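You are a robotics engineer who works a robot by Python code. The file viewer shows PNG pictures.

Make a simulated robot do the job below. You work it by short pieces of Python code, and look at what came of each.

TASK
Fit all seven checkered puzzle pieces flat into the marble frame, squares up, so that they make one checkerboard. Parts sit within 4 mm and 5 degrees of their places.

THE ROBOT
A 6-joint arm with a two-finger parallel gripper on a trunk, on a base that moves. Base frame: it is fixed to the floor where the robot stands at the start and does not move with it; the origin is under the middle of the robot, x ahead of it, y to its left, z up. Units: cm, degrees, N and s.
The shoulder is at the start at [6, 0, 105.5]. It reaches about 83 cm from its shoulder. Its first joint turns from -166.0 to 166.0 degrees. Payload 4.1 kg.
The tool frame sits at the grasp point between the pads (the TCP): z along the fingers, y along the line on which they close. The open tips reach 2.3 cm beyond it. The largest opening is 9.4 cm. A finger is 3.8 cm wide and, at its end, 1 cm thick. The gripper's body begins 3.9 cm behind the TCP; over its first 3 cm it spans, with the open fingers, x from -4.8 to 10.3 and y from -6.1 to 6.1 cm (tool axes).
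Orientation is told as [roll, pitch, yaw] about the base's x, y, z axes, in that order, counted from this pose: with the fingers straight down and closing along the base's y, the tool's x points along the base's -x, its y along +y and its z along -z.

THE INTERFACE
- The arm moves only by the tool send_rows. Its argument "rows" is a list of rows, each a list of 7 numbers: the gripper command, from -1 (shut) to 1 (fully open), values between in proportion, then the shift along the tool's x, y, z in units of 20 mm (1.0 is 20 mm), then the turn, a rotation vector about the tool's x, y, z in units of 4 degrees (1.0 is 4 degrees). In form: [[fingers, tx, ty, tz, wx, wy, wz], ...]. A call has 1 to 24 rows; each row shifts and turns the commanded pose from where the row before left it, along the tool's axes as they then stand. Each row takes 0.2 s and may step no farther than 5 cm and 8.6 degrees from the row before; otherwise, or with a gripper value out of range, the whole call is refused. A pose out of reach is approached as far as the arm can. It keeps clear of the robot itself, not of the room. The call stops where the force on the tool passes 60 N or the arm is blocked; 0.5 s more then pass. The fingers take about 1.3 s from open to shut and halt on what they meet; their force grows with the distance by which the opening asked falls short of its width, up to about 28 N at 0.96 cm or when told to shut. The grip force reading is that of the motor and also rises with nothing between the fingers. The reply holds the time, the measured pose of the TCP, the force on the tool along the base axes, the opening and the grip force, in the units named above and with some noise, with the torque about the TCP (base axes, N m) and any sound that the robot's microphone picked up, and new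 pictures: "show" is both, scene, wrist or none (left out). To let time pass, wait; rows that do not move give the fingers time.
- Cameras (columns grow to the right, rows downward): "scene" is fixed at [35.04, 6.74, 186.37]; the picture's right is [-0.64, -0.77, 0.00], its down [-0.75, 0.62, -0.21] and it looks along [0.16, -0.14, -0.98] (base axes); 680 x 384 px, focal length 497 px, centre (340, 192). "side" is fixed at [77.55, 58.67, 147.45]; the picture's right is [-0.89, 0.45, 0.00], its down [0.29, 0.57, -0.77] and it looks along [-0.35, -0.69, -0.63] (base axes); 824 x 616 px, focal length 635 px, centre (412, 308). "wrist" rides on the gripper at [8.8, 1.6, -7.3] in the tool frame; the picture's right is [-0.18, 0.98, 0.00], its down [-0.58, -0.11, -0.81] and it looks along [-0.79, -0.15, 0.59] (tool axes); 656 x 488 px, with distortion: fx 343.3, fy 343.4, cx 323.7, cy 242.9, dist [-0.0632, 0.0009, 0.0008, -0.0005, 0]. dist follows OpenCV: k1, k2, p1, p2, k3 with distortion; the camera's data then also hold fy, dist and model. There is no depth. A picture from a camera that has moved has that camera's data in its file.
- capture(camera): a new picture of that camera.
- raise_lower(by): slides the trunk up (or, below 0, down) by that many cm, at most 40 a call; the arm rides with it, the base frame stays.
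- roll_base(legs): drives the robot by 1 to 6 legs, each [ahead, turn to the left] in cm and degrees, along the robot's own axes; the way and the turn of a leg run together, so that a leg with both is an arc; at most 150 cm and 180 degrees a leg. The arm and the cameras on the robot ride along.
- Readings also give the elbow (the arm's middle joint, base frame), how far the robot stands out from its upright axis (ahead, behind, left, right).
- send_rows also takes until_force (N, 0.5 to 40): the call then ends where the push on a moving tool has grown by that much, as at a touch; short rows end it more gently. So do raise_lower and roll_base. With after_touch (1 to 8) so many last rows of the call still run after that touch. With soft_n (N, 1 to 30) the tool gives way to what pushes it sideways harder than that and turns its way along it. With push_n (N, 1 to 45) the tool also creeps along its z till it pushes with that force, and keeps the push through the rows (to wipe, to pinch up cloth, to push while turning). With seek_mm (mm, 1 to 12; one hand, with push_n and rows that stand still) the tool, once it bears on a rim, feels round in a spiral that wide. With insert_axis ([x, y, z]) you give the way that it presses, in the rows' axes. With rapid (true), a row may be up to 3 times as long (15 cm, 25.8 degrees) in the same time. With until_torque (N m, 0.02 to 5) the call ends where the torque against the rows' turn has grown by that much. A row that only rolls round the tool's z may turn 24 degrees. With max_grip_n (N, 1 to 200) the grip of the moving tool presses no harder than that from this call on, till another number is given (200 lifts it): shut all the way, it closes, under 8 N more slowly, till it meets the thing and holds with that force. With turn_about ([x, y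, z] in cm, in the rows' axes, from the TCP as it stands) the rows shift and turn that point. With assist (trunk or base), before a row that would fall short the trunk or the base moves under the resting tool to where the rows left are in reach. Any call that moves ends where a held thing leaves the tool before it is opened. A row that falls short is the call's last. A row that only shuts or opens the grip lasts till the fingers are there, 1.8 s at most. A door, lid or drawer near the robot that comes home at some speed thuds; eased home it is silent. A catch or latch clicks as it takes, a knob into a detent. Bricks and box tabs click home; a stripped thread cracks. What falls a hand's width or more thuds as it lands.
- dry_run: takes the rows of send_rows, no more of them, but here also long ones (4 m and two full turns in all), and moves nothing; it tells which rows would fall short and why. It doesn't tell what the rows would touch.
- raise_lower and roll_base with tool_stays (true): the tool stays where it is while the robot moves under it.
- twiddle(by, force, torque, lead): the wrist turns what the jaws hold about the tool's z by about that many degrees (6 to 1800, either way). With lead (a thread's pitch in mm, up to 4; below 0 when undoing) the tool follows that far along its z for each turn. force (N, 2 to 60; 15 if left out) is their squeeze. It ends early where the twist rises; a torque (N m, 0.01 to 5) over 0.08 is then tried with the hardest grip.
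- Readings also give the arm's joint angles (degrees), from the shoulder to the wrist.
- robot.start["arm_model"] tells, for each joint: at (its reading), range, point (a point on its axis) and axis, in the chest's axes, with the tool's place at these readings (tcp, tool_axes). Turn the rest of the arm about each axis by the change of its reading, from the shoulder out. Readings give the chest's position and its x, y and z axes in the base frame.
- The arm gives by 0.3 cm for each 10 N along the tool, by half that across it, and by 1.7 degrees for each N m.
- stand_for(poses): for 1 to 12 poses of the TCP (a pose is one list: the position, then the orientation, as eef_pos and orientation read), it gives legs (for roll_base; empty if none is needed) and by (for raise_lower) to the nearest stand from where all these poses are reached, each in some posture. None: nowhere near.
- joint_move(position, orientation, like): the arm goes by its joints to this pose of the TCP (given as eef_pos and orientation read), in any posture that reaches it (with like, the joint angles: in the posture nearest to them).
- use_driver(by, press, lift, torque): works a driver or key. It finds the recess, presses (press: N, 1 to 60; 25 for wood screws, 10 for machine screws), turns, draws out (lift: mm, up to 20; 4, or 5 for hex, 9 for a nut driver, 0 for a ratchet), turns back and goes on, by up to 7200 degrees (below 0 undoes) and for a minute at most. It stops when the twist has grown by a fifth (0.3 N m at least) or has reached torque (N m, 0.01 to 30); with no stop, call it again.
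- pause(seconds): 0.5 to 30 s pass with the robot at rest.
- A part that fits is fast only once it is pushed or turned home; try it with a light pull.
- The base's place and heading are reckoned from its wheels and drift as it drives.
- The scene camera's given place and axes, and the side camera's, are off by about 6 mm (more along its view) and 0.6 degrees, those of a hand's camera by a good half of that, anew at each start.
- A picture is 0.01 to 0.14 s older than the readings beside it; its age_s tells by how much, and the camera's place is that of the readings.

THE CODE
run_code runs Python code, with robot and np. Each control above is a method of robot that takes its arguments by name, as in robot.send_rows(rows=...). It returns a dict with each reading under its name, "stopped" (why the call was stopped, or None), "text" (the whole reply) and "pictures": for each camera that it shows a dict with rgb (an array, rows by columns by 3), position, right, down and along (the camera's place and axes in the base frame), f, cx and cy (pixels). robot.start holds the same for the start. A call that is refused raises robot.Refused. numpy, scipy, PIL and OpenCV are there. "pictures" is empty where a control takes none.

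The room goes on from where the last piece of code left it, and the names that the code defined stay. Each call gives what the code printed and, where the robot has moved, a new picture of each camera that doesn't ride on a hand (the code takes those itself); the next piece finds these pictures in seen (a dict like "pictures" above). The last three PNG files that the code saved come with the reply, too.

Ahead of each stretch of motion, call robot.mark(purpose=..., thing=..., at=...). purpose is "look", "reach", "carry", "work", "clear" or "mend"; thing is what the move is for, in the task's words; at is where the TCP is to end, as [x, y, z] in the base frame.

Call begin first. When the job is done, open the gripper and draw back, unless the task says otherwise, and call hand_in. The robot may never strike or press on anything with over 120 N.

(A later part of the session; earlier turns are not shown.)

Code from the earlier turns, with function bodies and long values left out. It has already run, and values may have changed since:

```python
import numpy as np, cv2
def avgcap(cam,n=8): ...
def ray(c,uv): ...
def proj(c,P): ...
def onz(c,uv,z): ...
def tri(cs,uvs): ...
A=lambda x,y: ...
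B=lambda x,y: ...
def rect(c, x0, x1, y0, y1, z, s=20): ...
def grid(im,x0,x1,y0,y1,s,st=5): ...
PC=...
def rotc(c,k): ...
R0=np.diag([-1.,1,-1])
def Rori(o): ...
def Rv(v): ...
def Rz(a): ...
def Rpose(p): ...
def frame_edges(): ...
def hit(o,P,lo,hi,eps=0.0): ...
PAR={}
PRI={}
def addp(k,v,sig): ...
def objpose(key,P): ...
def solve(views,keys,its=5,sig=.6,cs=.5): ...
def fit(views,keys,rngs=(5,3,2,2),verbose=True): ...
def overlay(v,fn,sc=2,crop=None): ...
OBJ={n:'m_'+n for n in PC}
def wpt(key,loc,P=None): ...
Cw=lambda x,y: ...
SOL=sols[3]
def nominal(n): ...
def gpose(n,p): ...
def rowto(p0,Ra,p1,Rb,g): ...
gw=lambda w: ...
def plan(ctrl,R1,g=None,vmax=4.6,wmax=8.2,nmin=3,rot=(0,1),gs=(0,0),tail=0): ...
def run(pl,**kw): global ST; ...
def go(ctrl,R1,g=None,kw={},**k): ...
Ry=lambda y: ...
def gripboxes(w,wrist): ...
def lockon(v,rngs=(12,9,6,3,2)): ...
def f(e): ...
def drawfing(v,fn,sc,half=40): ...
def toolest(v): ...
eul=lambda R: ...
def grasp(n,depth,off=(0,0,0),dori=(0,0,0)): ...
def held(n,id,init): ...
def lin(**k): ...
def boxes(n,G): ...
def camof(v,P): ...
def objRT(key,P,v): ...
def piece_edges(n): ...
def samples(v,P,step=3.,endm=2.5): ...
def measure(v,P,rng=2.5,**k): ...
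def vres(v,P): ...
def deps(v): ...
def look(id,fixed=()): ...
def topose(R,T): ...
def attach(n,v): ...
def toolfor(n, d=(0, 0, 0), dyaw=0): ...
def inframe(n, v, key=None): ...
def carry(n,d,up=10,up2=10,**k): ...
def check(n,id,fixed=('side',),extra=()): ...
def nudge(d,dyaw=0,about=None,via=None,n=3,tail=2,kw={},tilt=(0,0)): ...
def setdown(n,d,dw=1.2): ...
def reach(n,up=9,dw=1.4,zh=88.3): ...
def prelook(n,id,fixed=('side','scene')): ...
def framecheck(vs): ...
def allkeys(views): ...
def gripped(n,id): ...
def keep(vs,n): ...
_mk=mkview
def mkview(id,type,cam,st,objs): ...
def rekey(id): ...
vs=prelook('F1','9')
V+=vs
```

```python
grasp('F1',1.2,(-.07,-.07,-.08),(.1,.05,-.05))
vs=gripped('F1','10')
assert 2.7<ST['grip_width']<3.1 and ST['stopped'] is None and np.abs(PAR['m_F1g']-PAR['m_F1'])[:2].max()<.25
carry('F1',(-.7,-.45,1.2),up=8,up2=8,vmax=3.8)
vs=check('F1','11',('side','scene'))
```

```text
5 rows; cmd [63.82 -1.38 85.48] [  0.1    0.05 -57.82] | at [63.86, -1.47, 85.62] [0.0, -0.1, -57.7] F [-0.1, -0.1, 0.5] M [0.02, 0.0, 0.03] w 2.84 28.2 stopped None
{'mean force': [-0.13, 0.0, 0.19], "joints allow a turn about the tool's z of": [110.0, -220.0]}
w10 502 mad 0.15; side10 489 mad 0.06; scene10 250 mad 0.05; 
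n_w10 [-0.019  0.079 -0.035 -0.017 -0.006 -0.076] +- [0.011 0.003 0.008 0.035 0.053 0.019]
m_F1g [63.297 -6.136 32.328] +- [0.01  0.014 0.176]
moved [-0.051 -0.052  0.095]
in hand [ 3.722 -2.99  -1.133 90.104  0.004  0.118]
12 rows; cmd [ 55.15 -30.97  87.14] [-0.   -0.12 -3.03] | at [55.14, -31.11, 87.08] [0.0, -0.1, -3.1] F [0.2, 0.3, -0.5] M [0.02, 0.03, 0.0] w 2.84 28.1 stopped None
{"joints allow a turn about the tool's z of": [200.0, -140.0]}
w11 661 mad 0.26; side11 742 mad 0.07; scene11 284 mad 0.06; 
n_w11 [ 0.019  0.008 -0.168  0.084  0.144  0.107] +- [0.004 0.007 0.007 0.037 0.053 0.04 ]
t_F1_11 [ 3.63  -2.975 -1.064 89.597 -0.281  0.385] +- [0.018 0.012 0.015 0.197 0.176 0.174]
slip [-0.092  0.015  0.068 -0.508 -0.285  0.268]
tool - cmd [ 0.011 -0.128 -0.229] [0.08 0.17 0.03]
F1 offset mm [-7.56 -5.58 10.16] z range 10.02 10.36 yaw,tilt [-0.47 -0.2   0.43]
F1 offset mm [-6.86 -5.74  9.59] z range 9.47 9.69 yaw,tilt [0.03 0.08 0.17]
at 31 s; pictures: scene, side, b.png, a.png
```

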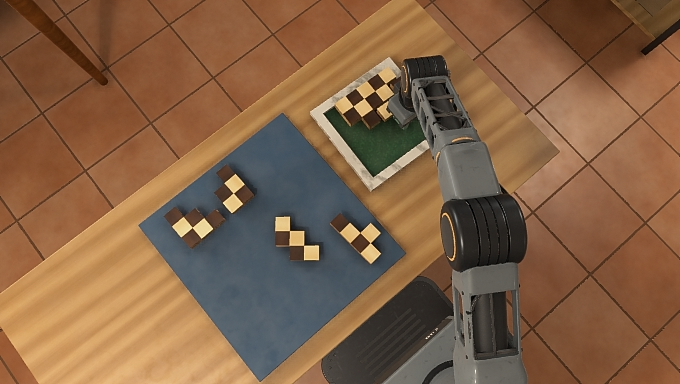

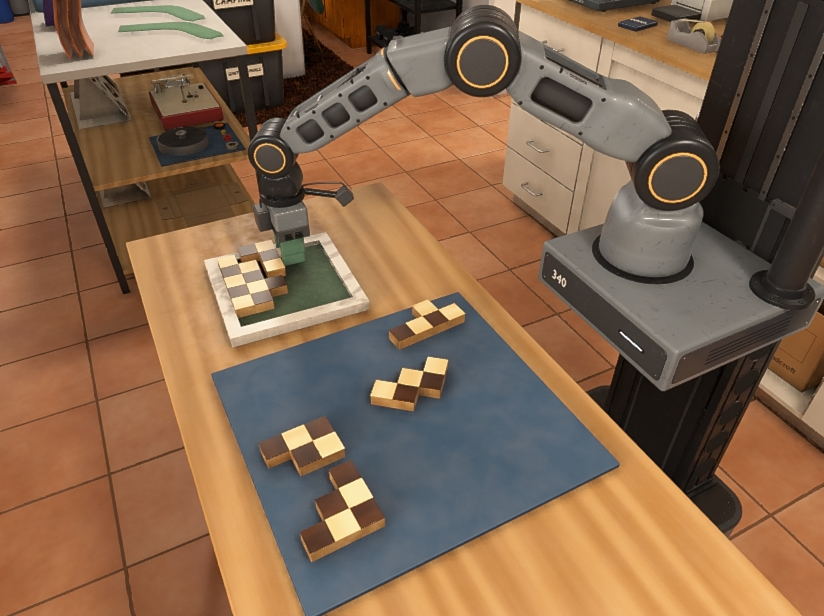

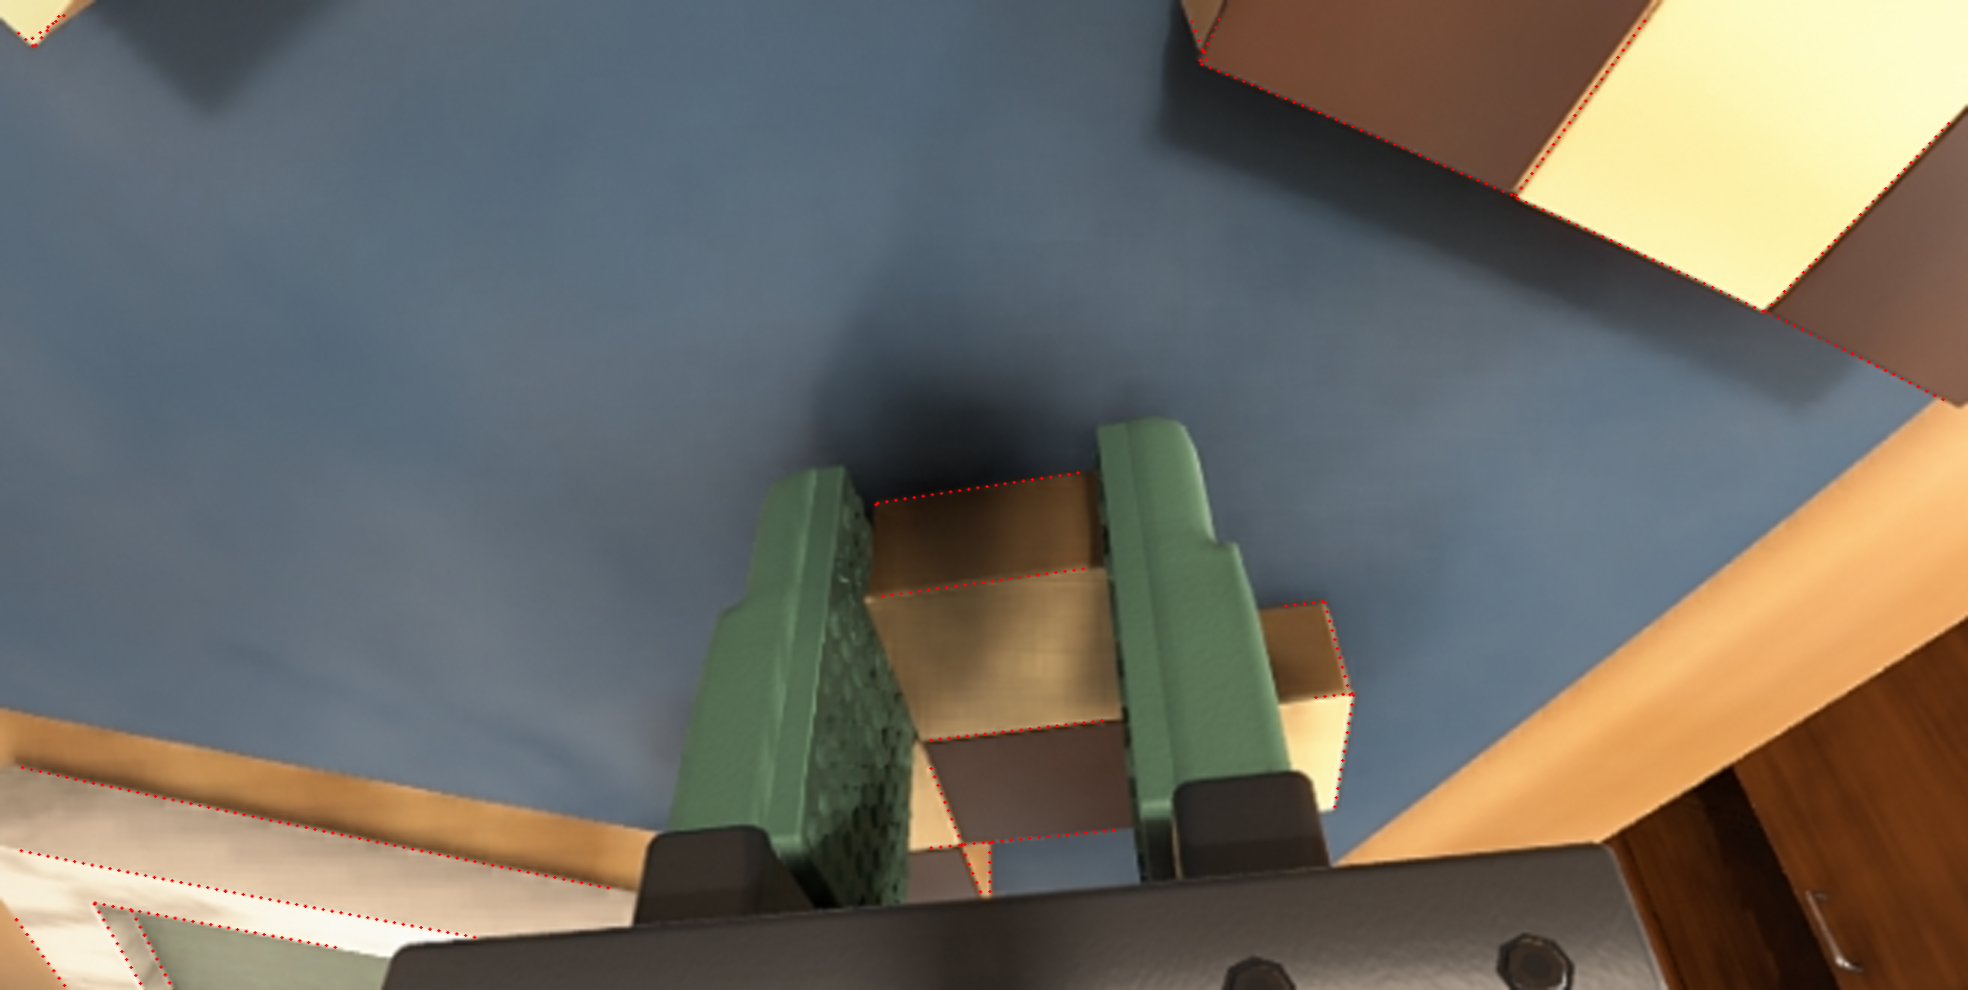

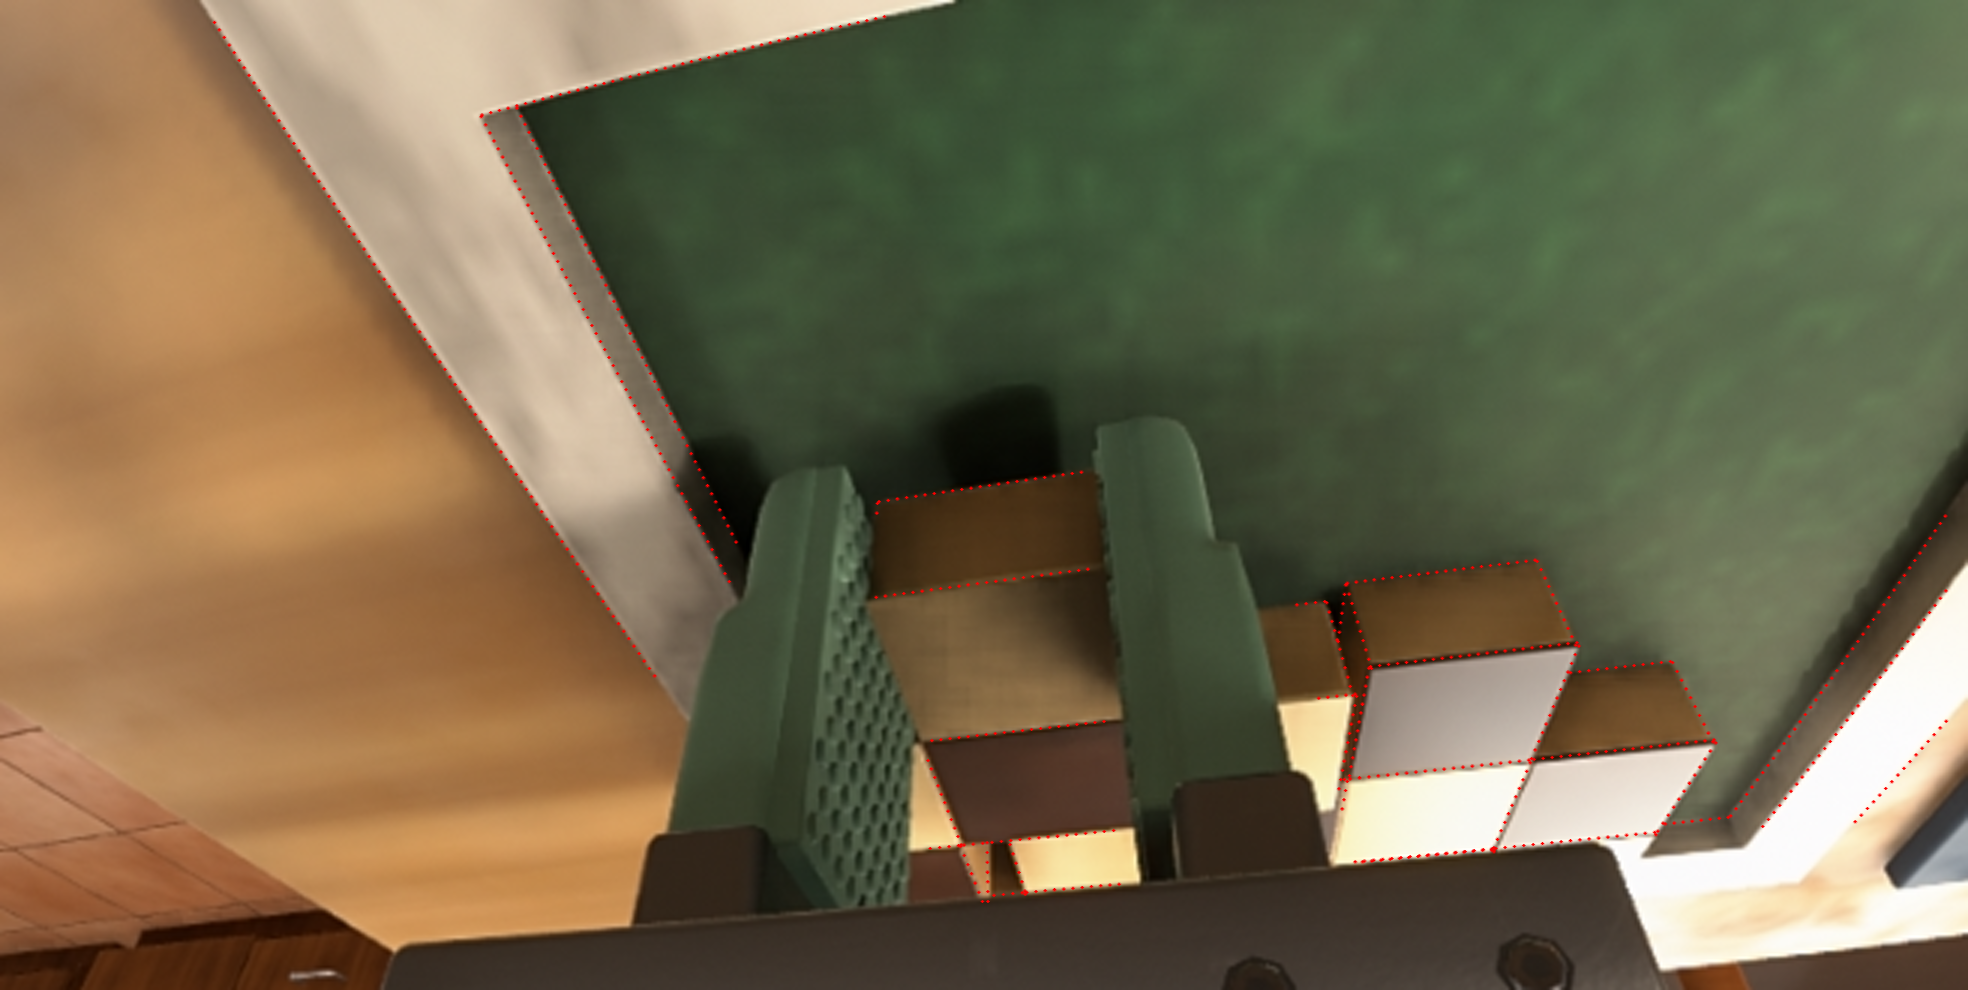

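```python
def edgerep(v):
    S=v['S'];r_=vres(v,PAR)
    for n in v['objs']:
        for e in sorted(set(S['ei'][S['n']==n])):
            m=(S['n']==n)&(S['ei']==e);print(n,S['kind'][m][0],m.sum(),S['u'][m].mean(0).round(0),(-np.median(r_[m])*S['nr'][m].mean(0)).round(2),r_[m].std().round(2))
def free6(vs,names,extra=()):
    w=[dict(v,objs=dict(v['objs'])) for v in vs];ks=[]
    for n in names:
        k='x_'+n;addp(k,topose(*objRT(vs[0]['objs'][n],PAR,vs[0])),[.2,.2,.2,1.5,2,2]);ks.append(k)
        for v in w: v['objs'][n]=k
    fit(w,ks+list(extra),rngs=(3,2,2))
    for n in names: inframe(n,w[0])
    return w
for v in vs: v['objs']['F1']='t_F1'
w=free6(vs,['F2','Y2'],['n_w11']);inframe('F1',w[0]);edgerep(w[0]);framecheck(vs)
overlay(w[1],'b.png',8,(195,225,375,350));overlay(w[2],'c.png',9,(305,50,455,195))
```

```text
w11 662 mad 0.19; side11 746 mad 0.07; scene11 287 mad 0.06; 
x_F2 [ 63.1   -22.028  84.873 -93.201   0.016   0.082] +- [0.009 0.008 0.007 0.121 0.194 0.182]
x_Y2 [ 65.413 -34.082  84.887  -3.124   0.199  -0.126] +- [0.017 0.014 0.021 0.233 0.2   0.437]
n_w11 [ 0.005  0.064 -0.124 -0.217  0.054  0.042] +- [0.004 0.01  0.009 0.055 0.06  0.041]
F2 offset mm [ 0.55 -1.11  0.57] z range 0.53 0.61 yaw,tilt [-0.28  0.01  0.08]
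Y2 offset mm [ 0.07 -0.31  0.84] z range 0.71 1.03 yaw,tilt [-0.2   0.2  -0.12]
F1 offset mm [-7.01 -5.29 10.13] z range 10.0 10.22 yaw,tilt [-0.03 -0.22  0.06]
F1 in 10 [314. 266.] [-0.04  0.02] 0.06
F1 inf 4 [313. 282.] [0.02 0.21] 0.08
F1 topd 15 [345. 279.] [0.01 0.08] 0.14
F1 vert 6 [446. 218.] [ 0.48 -0.13] 0.09
F1 top 3 [450. 237.] [-0.29 -0.05] 0.01
F1 topn 5 [443. 232.] [0.11 0.97] 0.12
F1 bot 4 [434. 201.] [0.02 0.14] 0.06
F1 vert 1 [292. 170.] [-0.73 -0.06] 0.0
F1 topn 23 [326. 194.] [0.11 0.83] 1.07
F1 bot 22 [326. 163.] [-0.06 -0.37] 0.2
F1 inf 19 [337. 244.] [0.01 0.13] 0.08
F1 vert 5 [330. 289.] [ 0.12 -0.  ] 0.01
F1 topdn 5 [324. 290.] [-0.98  0.4 ] 0.14
Y2 topn 3 [336. 298.] [0.07 0.85] 0.08
Y2 inf 9 [356. 296.] [0.   0.02] 0.07
Y2 top 6 [339. 288.] [ 0.12 -0.04] 0.05
F2 vert 9 [564. 235.] [ 0.27 -0.13] 0.39
F2 topd 11 [562. 264.] [-0.12 -0.08] 0.05
F2 topdn 19 [541. 251.] [0.04 0.37] 0.07
F2 bot 11 [539. 224.] [-0.12 -1.12] 0.14
F2 inn 17 [524. 281.] [0.   0.04] 0.45
F2 in 2 [446. 275.] [-0.58 -0.11] 0.03
F2 inf 9 [504. 269.] [0.15 0.06] 0.07
F2 inn 19 [479. 257.] [0.06 0.59] 0.14
F2 vert 7 [454. 213.] [ 0.77 -0.22] 0.16
F2 topdn 6 [454. 233.] [1.33 0.25] 0.03
F2 bot 2 [447. 205.] [-0.08 -0.01] 0.0
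F2 vert 9 [519. 202.] [ 0.86 -0.38] 0.64
F2 topd 13 [518. 235.] [-0.03 -0.01] 0.08
F2 topdn 22 [491. 219.] [0.06 0.54] 0.05
F2 bot 20 [480. 191.] [-0.02 -0.14] 0.52
F2 topdn 1 [446. 261.] [-0.1  -1.04] 0.0
frame fti 35 [619. 236.] [0.06 0.05] 0.08
frame fto 16 [633. 258.] [-0.12 -0.11] 0.2
frame fbi 42 [614. 220.] [-0.35 -0.25] 0.21
frame fti 47 [229.  21.] [-0.02 -0.08] 0.08
frame fti 58 [201. 116.] [-0.13  0.07] 0.15
frame fto 88 [144. 115.] [ 0.03 -0.02] 0.06
frame fbi 54 [209. 109.] [ 0.54 -0.27] 0.21
frame fbi 5 [565. 274.] [0.06 0.61] 0.78
frame moved [ 0.001  0.005 -0.022]
at 31 s; pictures: b.png, c.png
```

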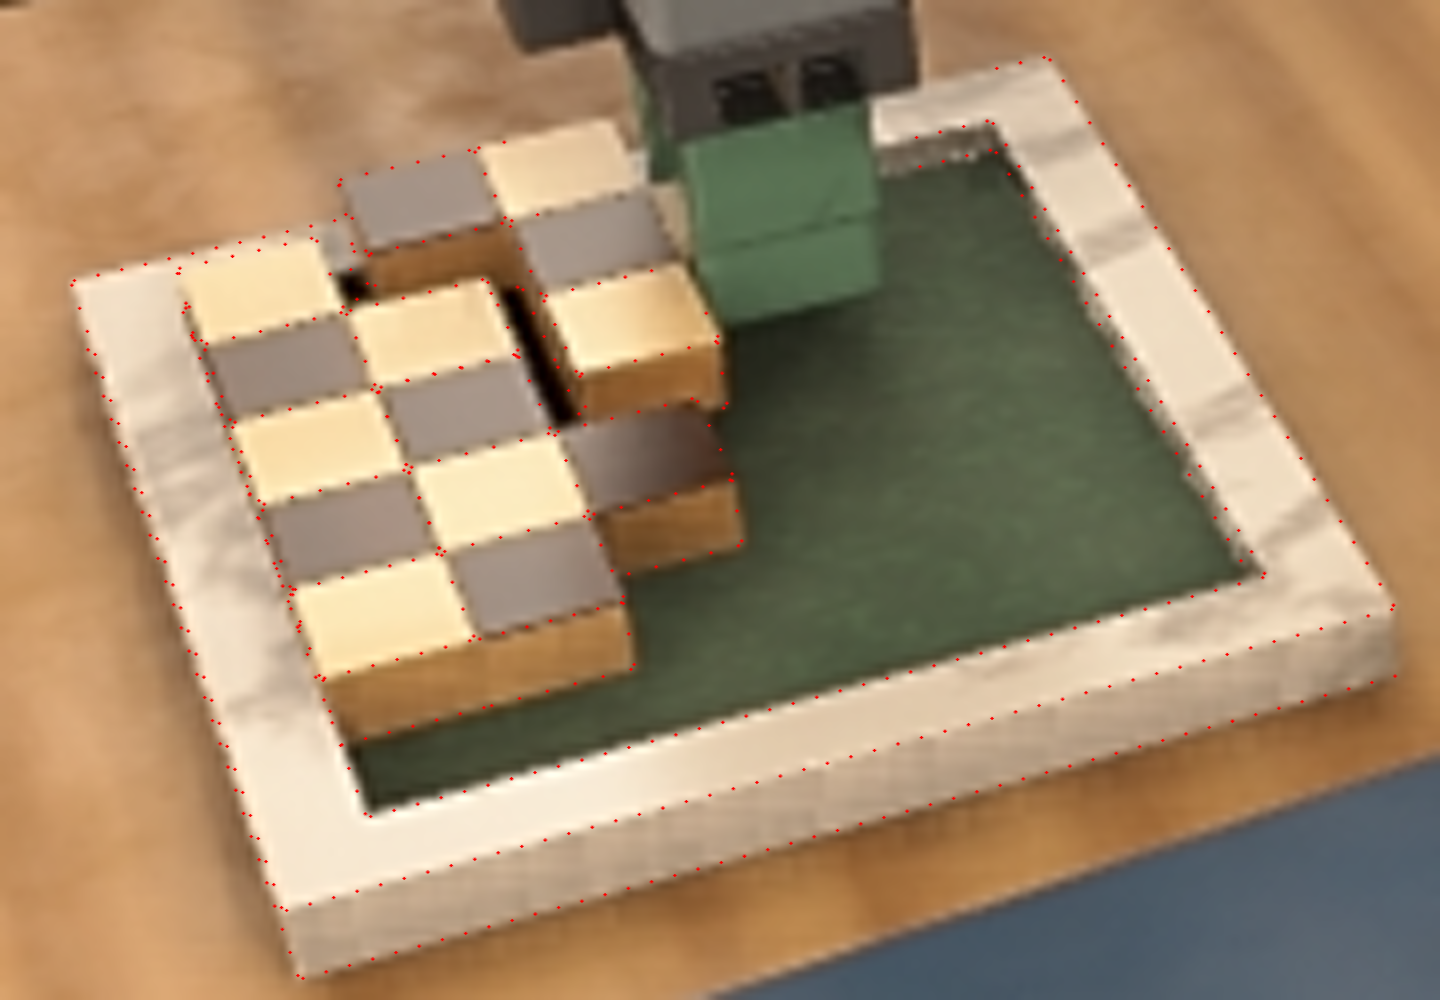

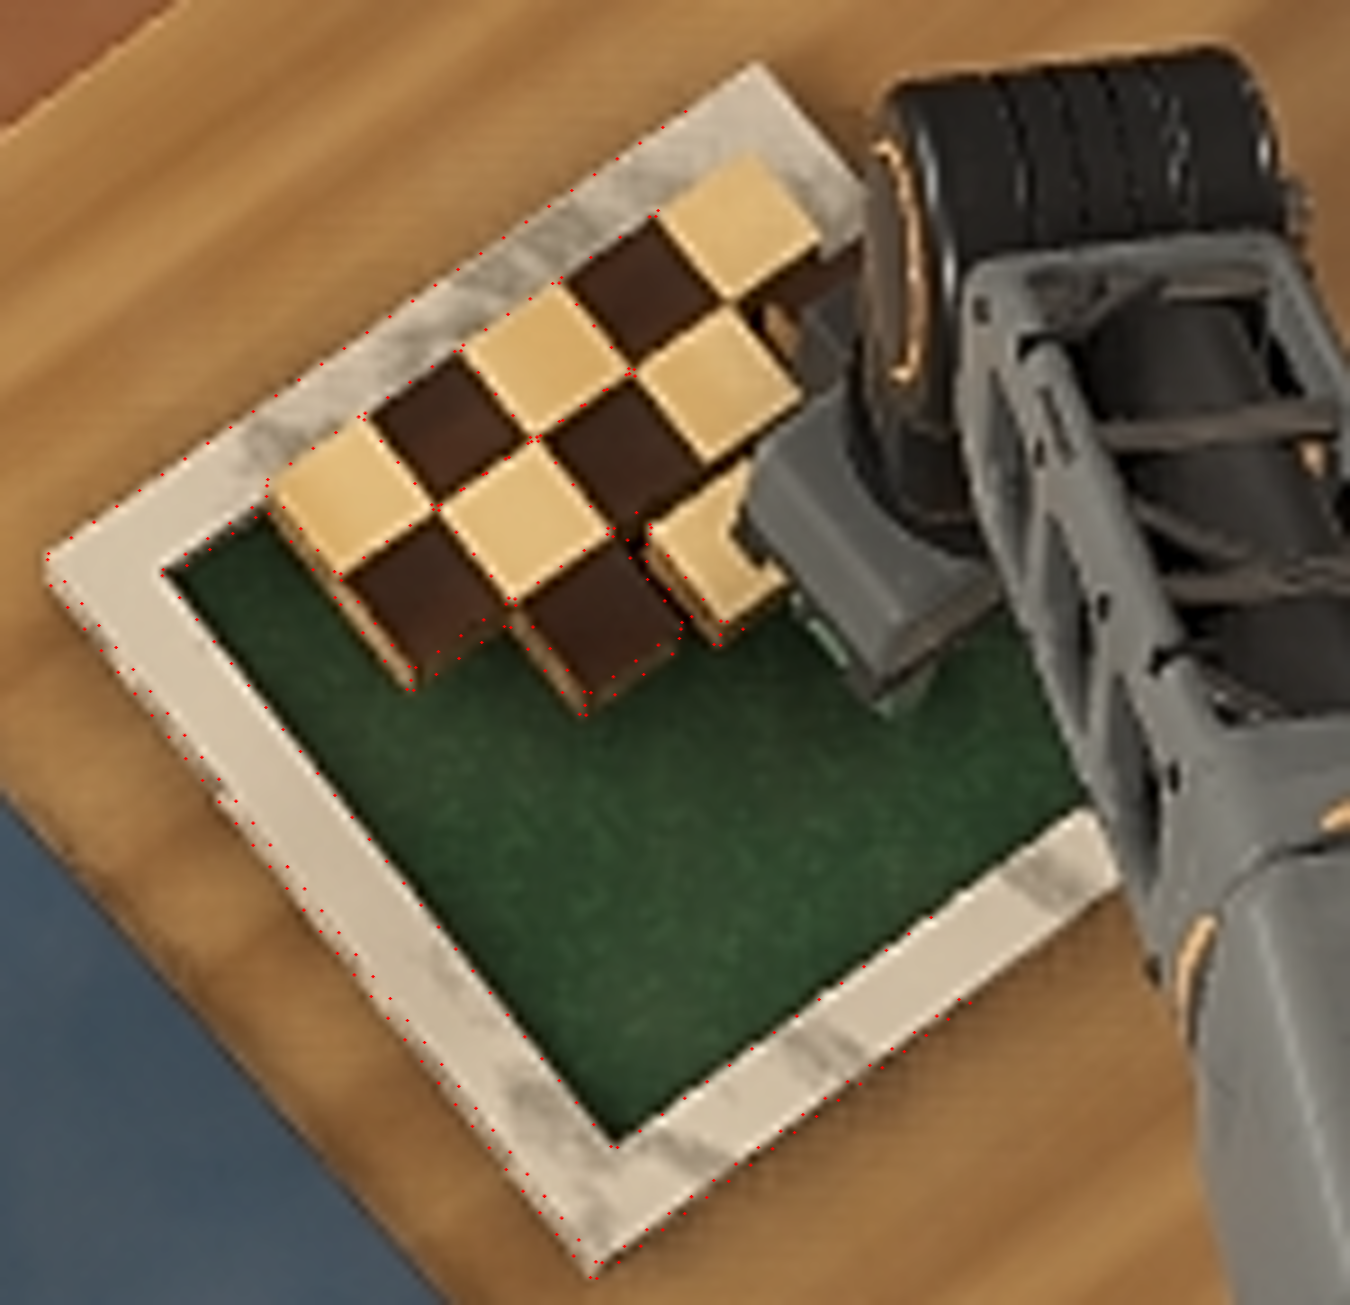

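```python
PAR['zf']=np.r_[PAR['zf'][0],.06];PRI['zf']=(np.array([84,.06]),np.array([2,.2]))
def objpose(key,P):
    p=P[key]
    if key.startswith('m_'): return np.array([p[0],p[1],P['zm'][0]+P['G'][2],p[2],0,0])
    if key.startswith('f_'): return np.array([p[0],p[1],P['zf'].sum()-P['G'][5]+P['G'][2],p[2],0,0])
    if key.startswith('frame'): return np.array([p[0],p[1],P['zf'][0],p[2],0,0])
    return p
def toolfor(n,d=(0,0,0),dyaw=0):
    fk=OBJ['frame'];k,a,b=SOL[n][:3];G=PAR['G'];c=G[0]
    T=wpt(fk,[(a-2.5)*c+d[0],(b-2.5)*c+d[1],-G[5]+G[2]+d[2]+PAR['zf'][1]]);Rp=Rz(PAR[fk][2]+90*k+dyaw)
    h=PAR['t_'+n];R=Rp@Rpose(h).T;return T-R@h[:3],R@R0
def inframe(n,v,key=None):
    fk=v['objs']['frame'];k,a,b=SOL[n][:3];G=PAR['G'];c=G[0];R,T=objRT(key or v['objs'][n],PAR,v);Rf,Tf=objRT(fk,PAR,v);o=[]
    for ce in PC[n]:
        q=rotc(ce,k);o.append(Rf.T@(R@np.array([ce[0]*c,ce[1]*c,0])+T-Tf)-[(q[0]+a-2.5)*c,(q[1]+b-2.5)*c,G[2]-G[5]+PAR['zf'][1]])
    o=np.array(o)*10;ps=topose(Rf.T@R@Rz(-90*k),np.zeros(3))
    print('%-2s offset mm'%n,o.mean(0).round(2),'z range',o[:,2].min().round(2),o[:,2].max().round(2),'yaw,tilt',ps[3:].round(2));return o.mean(0)/10,ps[3:]
V+=vs
def refit(last=6):
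    for it in range(2):
        for v in V[-last:]: measure(v,PAR,2)
        solve(V,allkeys(V),its=2,cs=.5)
    for k in ['G','zm','zf','frame','cam_wrist']: print(k,PAR[k].round(3))
def report(v):
    for m,k in v['objs'].items():
        if k[:2] in('f_','t_'): inframe(m,v)
    p,R=toolest(v);print('tool - cmd',(p-v['cmd']['p']).round(3),(eul(R)-eul(v['cmd']['R'])).round(2))
refit(18);report(vs[0]);print(PAR['t_F1']-PRI['t_F1'][0])
```

```text
G [ 3.     0.055  1.736 18.074 22.064  0.81   1.717  0.018 -0.008  0.024]
zm [82.717]
zf [83.844  0.095]
frame [ 58.329 -26.205  -2.923]
cam_wrist [-0.166 -0.234 -0.418 -0.014 -0.524  0.094  0.118 -0.312  0.289  0.228 -0.077]
F1 offset mm [-7.47 -5.2   9.85] z range 9.7 9.95 yaw,tilt [-0.27 -0.24  0.22]
Y2 offset mm [ 0.18 -0.47  0.  ] z range 0.0 0.0 yaw,tilt [-0.35  0.    0.  ]
F2 offset mm [ 0.48 -1.04  0.  ] z range 0.0 0.0 yaw,tilt [-0.19  0.    0.  ]
tool - cmd [-0.011 -0.097 -0.18 ] [-0.2   0.08 -0.02]
[-0.03540062  0.00510175  0.0178447  -0.25370279 -0.04057259  0.14014234]
at 31 s; pictures: none, as the robot has not moved
```

```python
def check(n,id,fixed=('side','scene'),free=True):
    rekey(id);vs=look(id,fixed);fk=[k for k in OBJ.values() if k.startswith('f_')]
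    fit(vs[:1],['n_w'+id],rngs=(8,5),verbose=False);fit(vs,['n_w'+id]+fk,rngs=(4,3,2),verbose=False)
    print([(v['id'],round(float(np.median(abs(vres(v,PAR)))),2)) for v in vs]);report(vs[0]);overlay(vs[0],'a.png',3,(0,0,656,330))
    if free:
        h=PAR['t_'+n].copy();k='t_x';addp(k,h,[.05,.05,.05,.5,2,2]);w=[dict(v,objs=dict(v['objs'],**{n:k})) for v in vs]
        fit(w,[k],rngs=(6,3,2),verbose=False);print('slip',(PAR[k]-h).round(3))
    return vs
nudge((.55,.53,-.05),dyaw=.15)
vs=check('F1','12')
```

```text
5 rows; cmd [ 55.72 -30.47  87.09] [-0.   -0.12 -2.88] | at [55.61, -30.53, 86.93] [0.0, -0.1, -3.1] F [-0.3, 0.1, -0.3] M [0.0, 0.02, 0.01] w 2.84 27.6 stopped None
{'mean force': [0.18, -0.17, -0.63], "joints allow a turn about the tool's z of": [200.0, -140.0]}
[('w12', 0.17), ('side12', 0.07), ('scene12', 0.06)]
F1 offset mm [-2.32 -0.01 10.34] z range 10.18 10.45 yaw,tilt [-0.28 -0.26  0.15]
Y2 offset mm [ 0.03 -0.52  0.  ] z range 0.0 0.0 yaw,tilt [-0.51  0.    0.  ]
F2 offset mm [ 0.53 -1.04  0.  ] z range 0.0 0.0 yaw,tilt [-0.22  0.    0.  ]
tool - cmd [-0.048 -0.105 -0.086] [-0.22  0.01 -0.18]
slip [-0.004 -0.02   0.003 -0.278 -0.247 -0.011]
at 33 s; pictures: scene, side, a.png
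```

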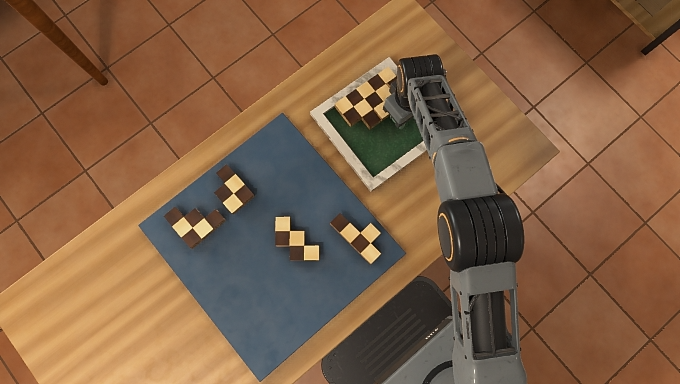

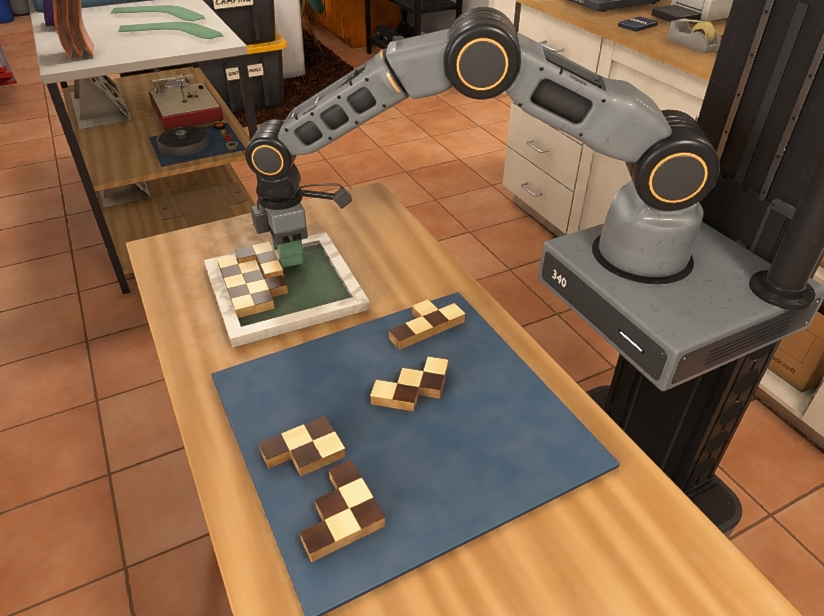

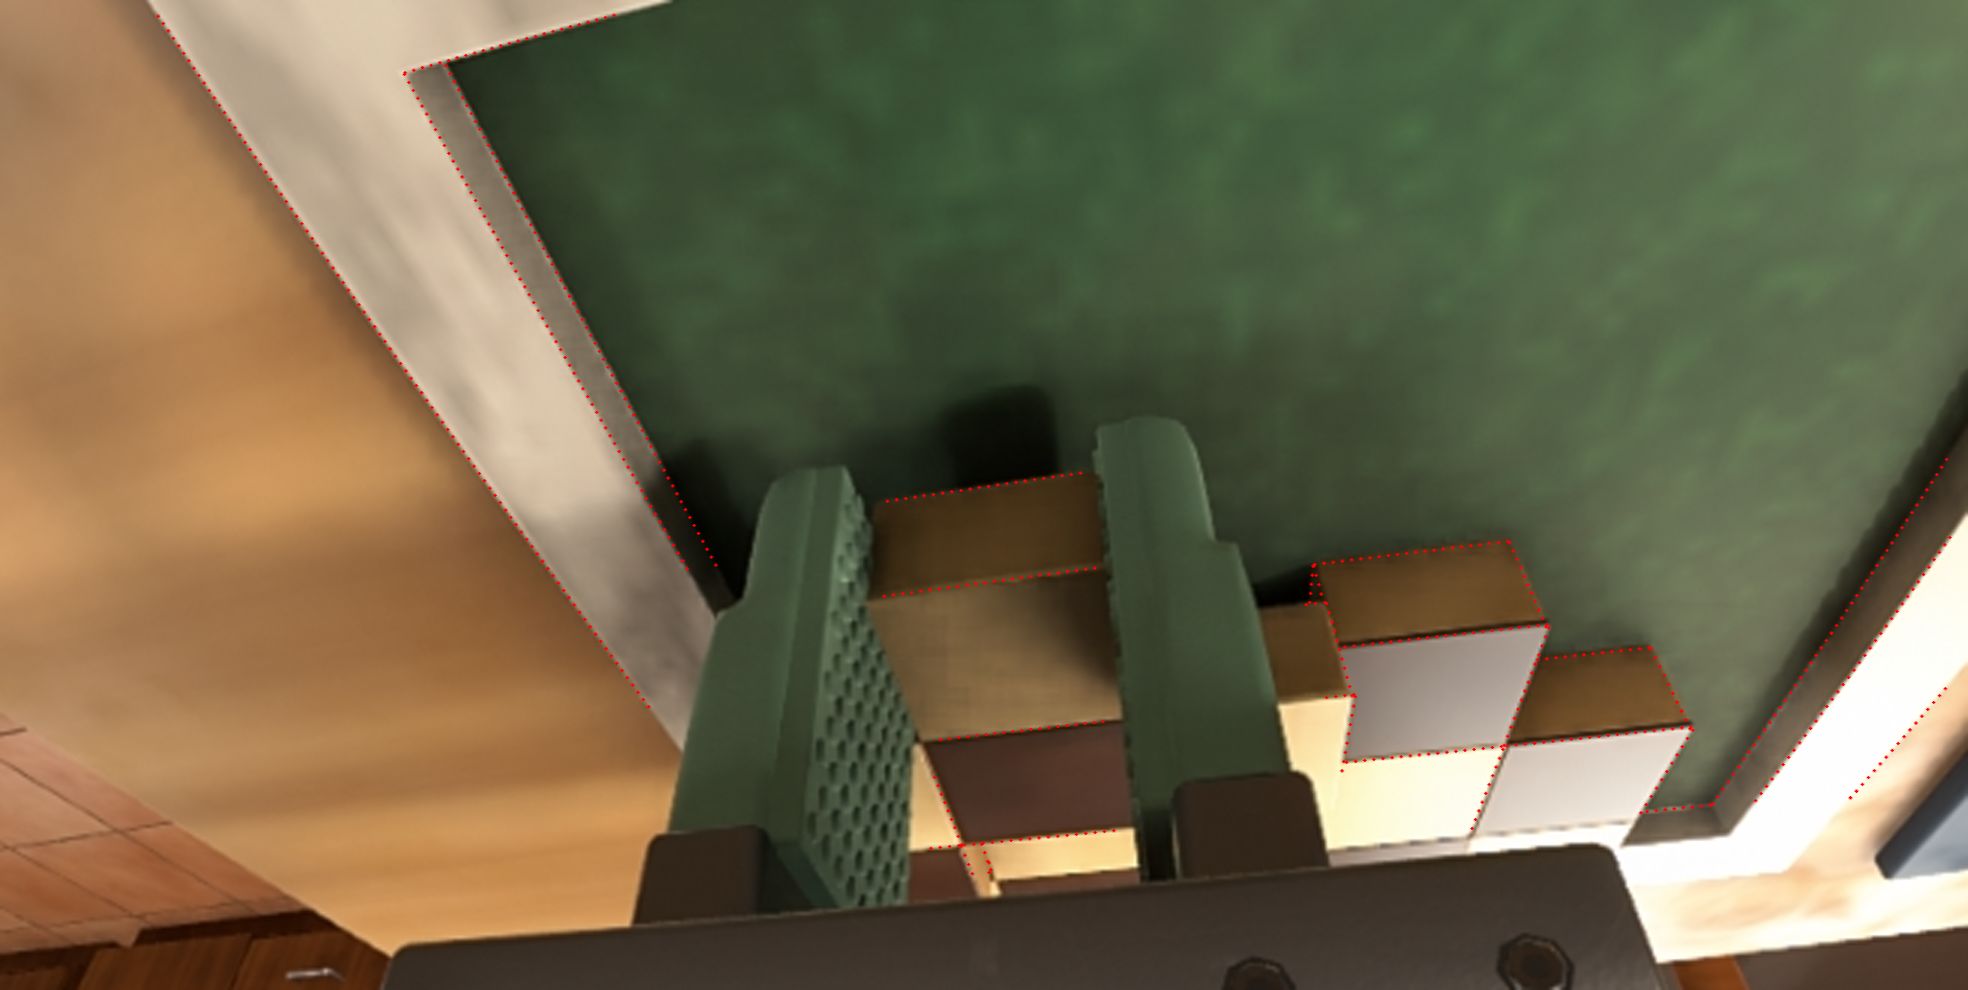

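```python
V+=vs
nudge((.33,.0,-1.04),dyaw=.1,via=[(.1,0,-.8)],n=4,kw=dict(until_force=7))
print(ST['text'])
vs=check('F1','13')
```

```text
6 rows; cmd [ 56.05 -30.49  86.05] [-0.   -0.12 -2.78] | at [56.07, -30.61, 86.02] [0.0, -0.1, -2.8] F [-4.4, 0.3, 0.6] M [0.01, 0.03, -0.09] w 2.84 27.8 stopped None
{'mean force': [-3.76, 1.13, 0.59], "joints allow a turn about the tool's z of": [200.0, -140.0]}
t: 33.9
eef_pos: [56.07, -30.61, 86.02]
orientation: [0.0, -0.1, -2.8]
wrist_force: [-4.4, 0.3, 0.6]
mean force: [-3.76, 1.13, 0.59]
moment: [0.01, 0.03, -0.09]
grip_width: 2.84
grasp_force: 27.8
joint angles: [31.5, 58.0, 0.0, 64.8, 0.0, 57.1, -28.6]
elbow: [30.27, -14.68, 119.07]
joints allow a turn about the tool's z of: [200.0, -140.0]
trunk travel left (down, up): [-48.5, 10.5]
robot x, y, heading: [-0.1, 0.03, -0.1]
stands out: [61.5, 25.5, 26.9, 35.9]
chest position: [-0.06, 0.17, 105.56]
chest axes: [[1.0, -0.0002, 0.0003], [0.0002, 1.0, -0.0001], [-0.0003, 0.0001, 1.0]]
[('w13', 0.14), ('side13', 0.06), ('scene13', 0.05)]
F1 offset mm [ 0.75 -0.16  0.8 ] z range 0.61 0.93 yaw,tilt [-0.02 -0.3   0.19]
Y2 offset mm [ 0.36 -0.63  0.  ] z range 0.0 0.0 yaw,tilt [-0.09  0.    0.  ]
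F2 offset mm [ 0.64 -0.6   0.  ] z range 0.0 0.0 yaw,tilt [0.03 0.   0.  ]
tool - cmd [-0.074 -0.135  0.003] [-0.26  0.05 -0.02]
slip [-0.007  0.001  0.008 -0.329 -0.315  0.222]
at 34 s; pictures: scene, side, a.png
```

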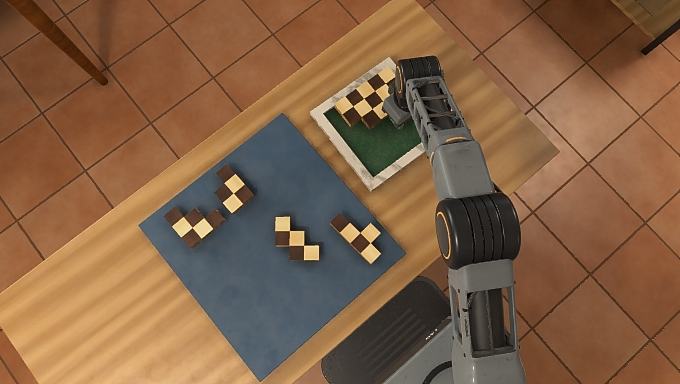

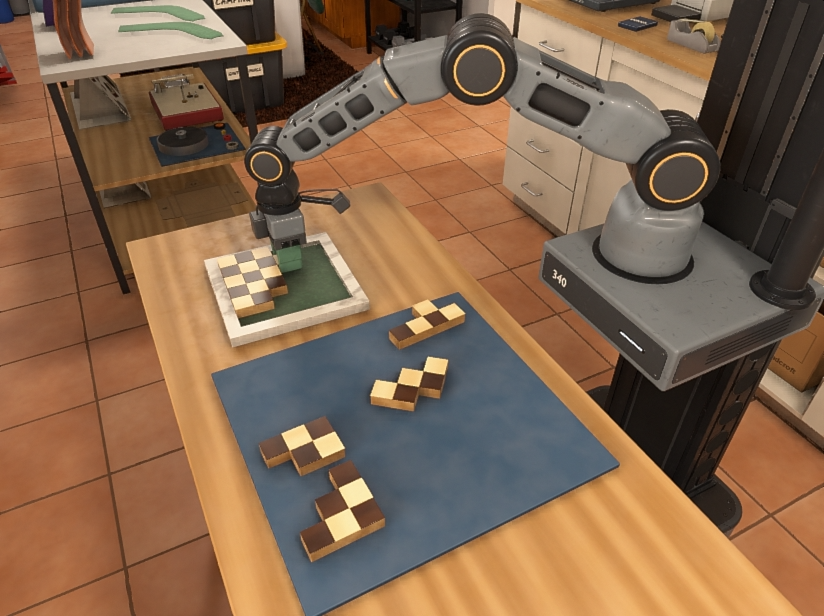

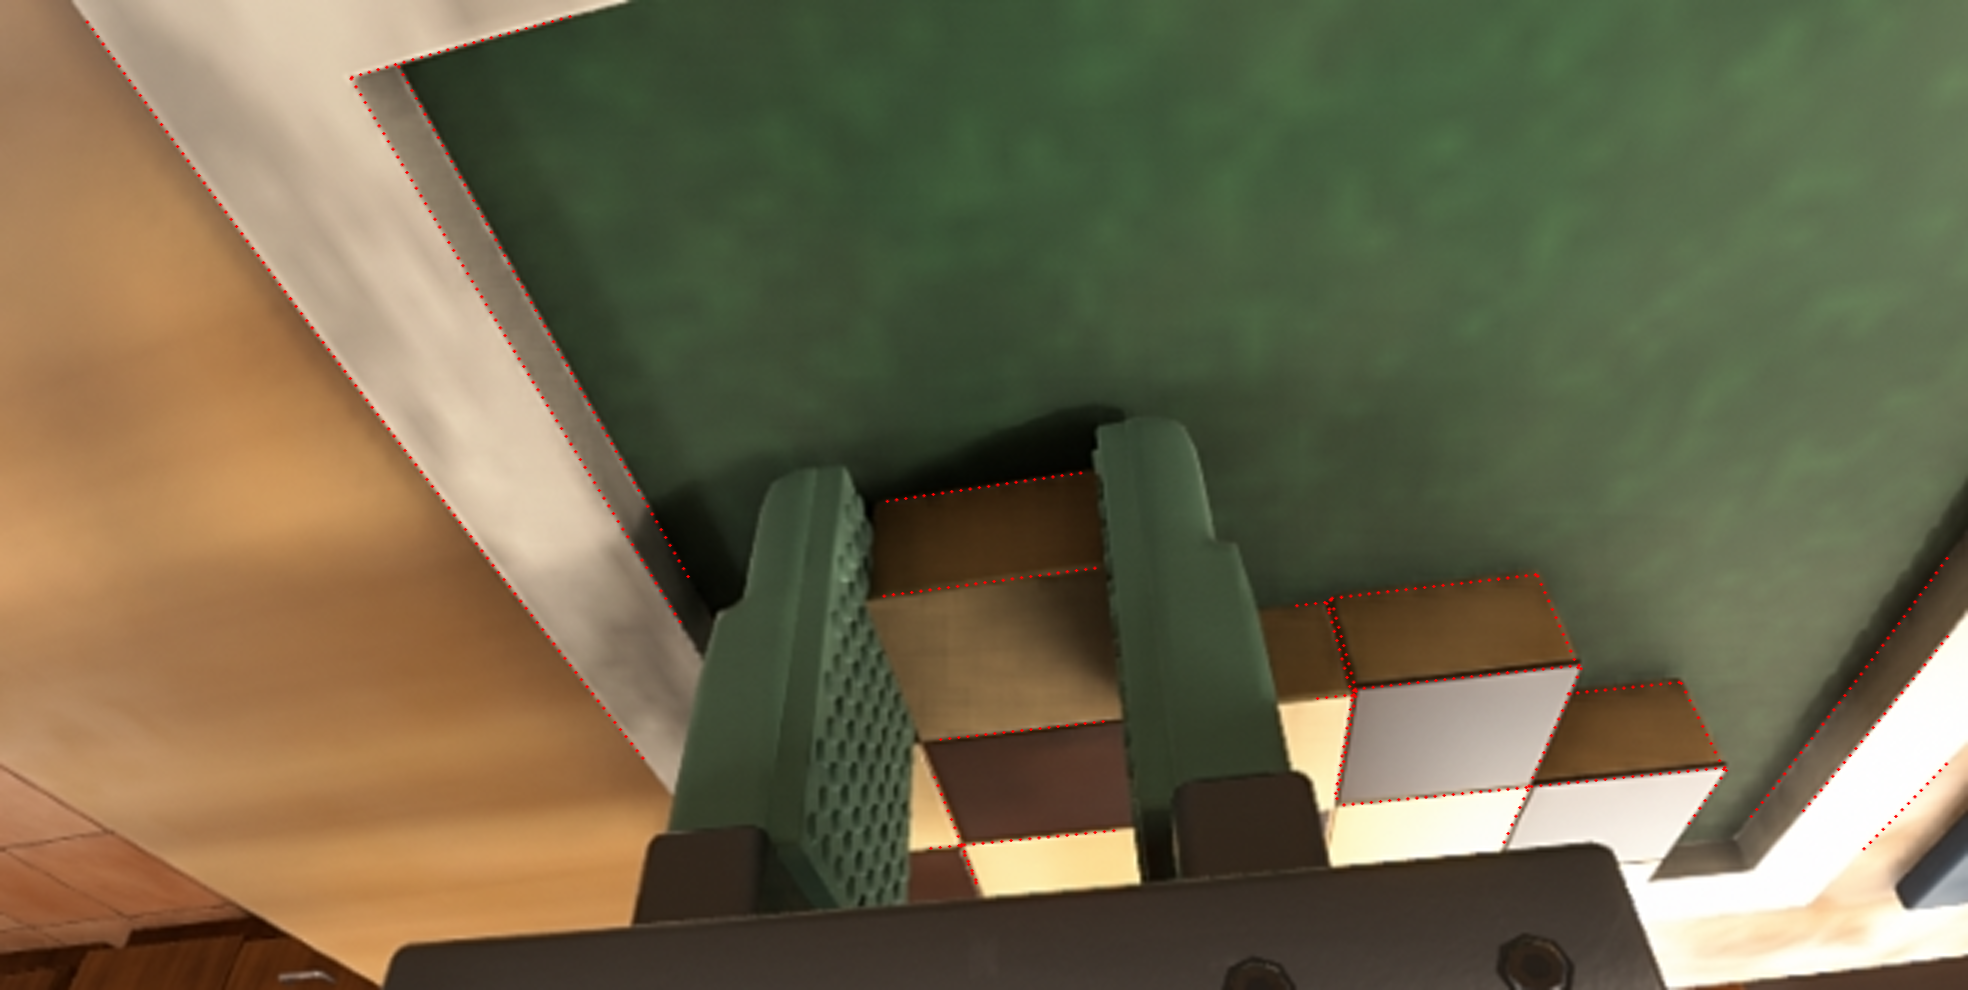

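```python
V+=vs
setdown('F1',(-.03,-.03,-.07))
assert ST['grip_width']>3.6
reach('Y1',up=8);rekey('14');vs=prelook('Y1','14');framecheck(vs);V+=vs
```

```text
2 rows; cmd [ 56.02 -30.52  85.98] [-0.   -0.12 -2.78] | at [56.02, -30.54, 85.93] [0.0, 0.0, -2.9] F [-2.6, -1.4, 0.4] M [0.0, 0.03, -0.15] w 2.84 28.1 stopped None
{"joints allow a turn about the tool's z of": [200.0, -140.0]}
1 rows; cmd [ 56.02 -30.52  85.98] [-0.   -0.12 -2.78] | at [56.24, -30.63, 85.88] [0.0, 0.0, -2.9] F [0.7, -0.1, -0.2] M [0.0, 0.0, -0.03] w 4.24 0.1 stopped None
{'mean force': [-1.56, -0.14, 0.94], "joints allow a turn about the tool's z of": [200.0, -140.0]}
10 rows; cmd [37.1  -5.87 88.3 ] [0.   0.   5.09] | at [37.14, -5.73, 88.4] [0.0, 0.2, 5.1] F [0.8, -0.4, 0.3] M [0.01, -0.02, -0.01] w 4.24 0.1 stopped None
{"joints allow a turn about the tool's z of": [190.0, -150.0]}
w14 528 mad 0.19; side14 752 mad 0.06; scene14 327 mad 0.05; 
n_w14 [ 0.006 -0.067 -0.074 -0.053 -0.024  0.099] +- [0.01  0.006 0.015 0.016 0.057 0.022]
f_F1_14 [ 59.544 -33.793  87.01 ] +- [0.012 0.011 0.192]
f_Y2_14 [ 65.464 -34.138  -3.037] +- [0.022 0.012 0.249]
f_F2_14 [ 63.114 -22.016 -92.709] +- [0.01  0.01  0.204]
tool - cmd [0.05  0.071 0.026] [-0.06  0.18  0.11]
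F1 offset mm [ 1.03 -0.16  0.  ] z range 0.0 0.0 yaw,tilt [-0.07  0.    0.  ]
Y2 offset mm [ 0.4  -0.58  0.  ] z range 0.0 0.0 yaw,tilt [-0.11  0.    0.  ]
F2 offset mm [ 0.75 -0.72  0.  ] z range 0.0 0.0 yaw,tilt [0.21 0.   0.  ]
frame moved [ 0.001 -0.003 -0.   ]
at 38 s; pictures: scene, side, a.png
```

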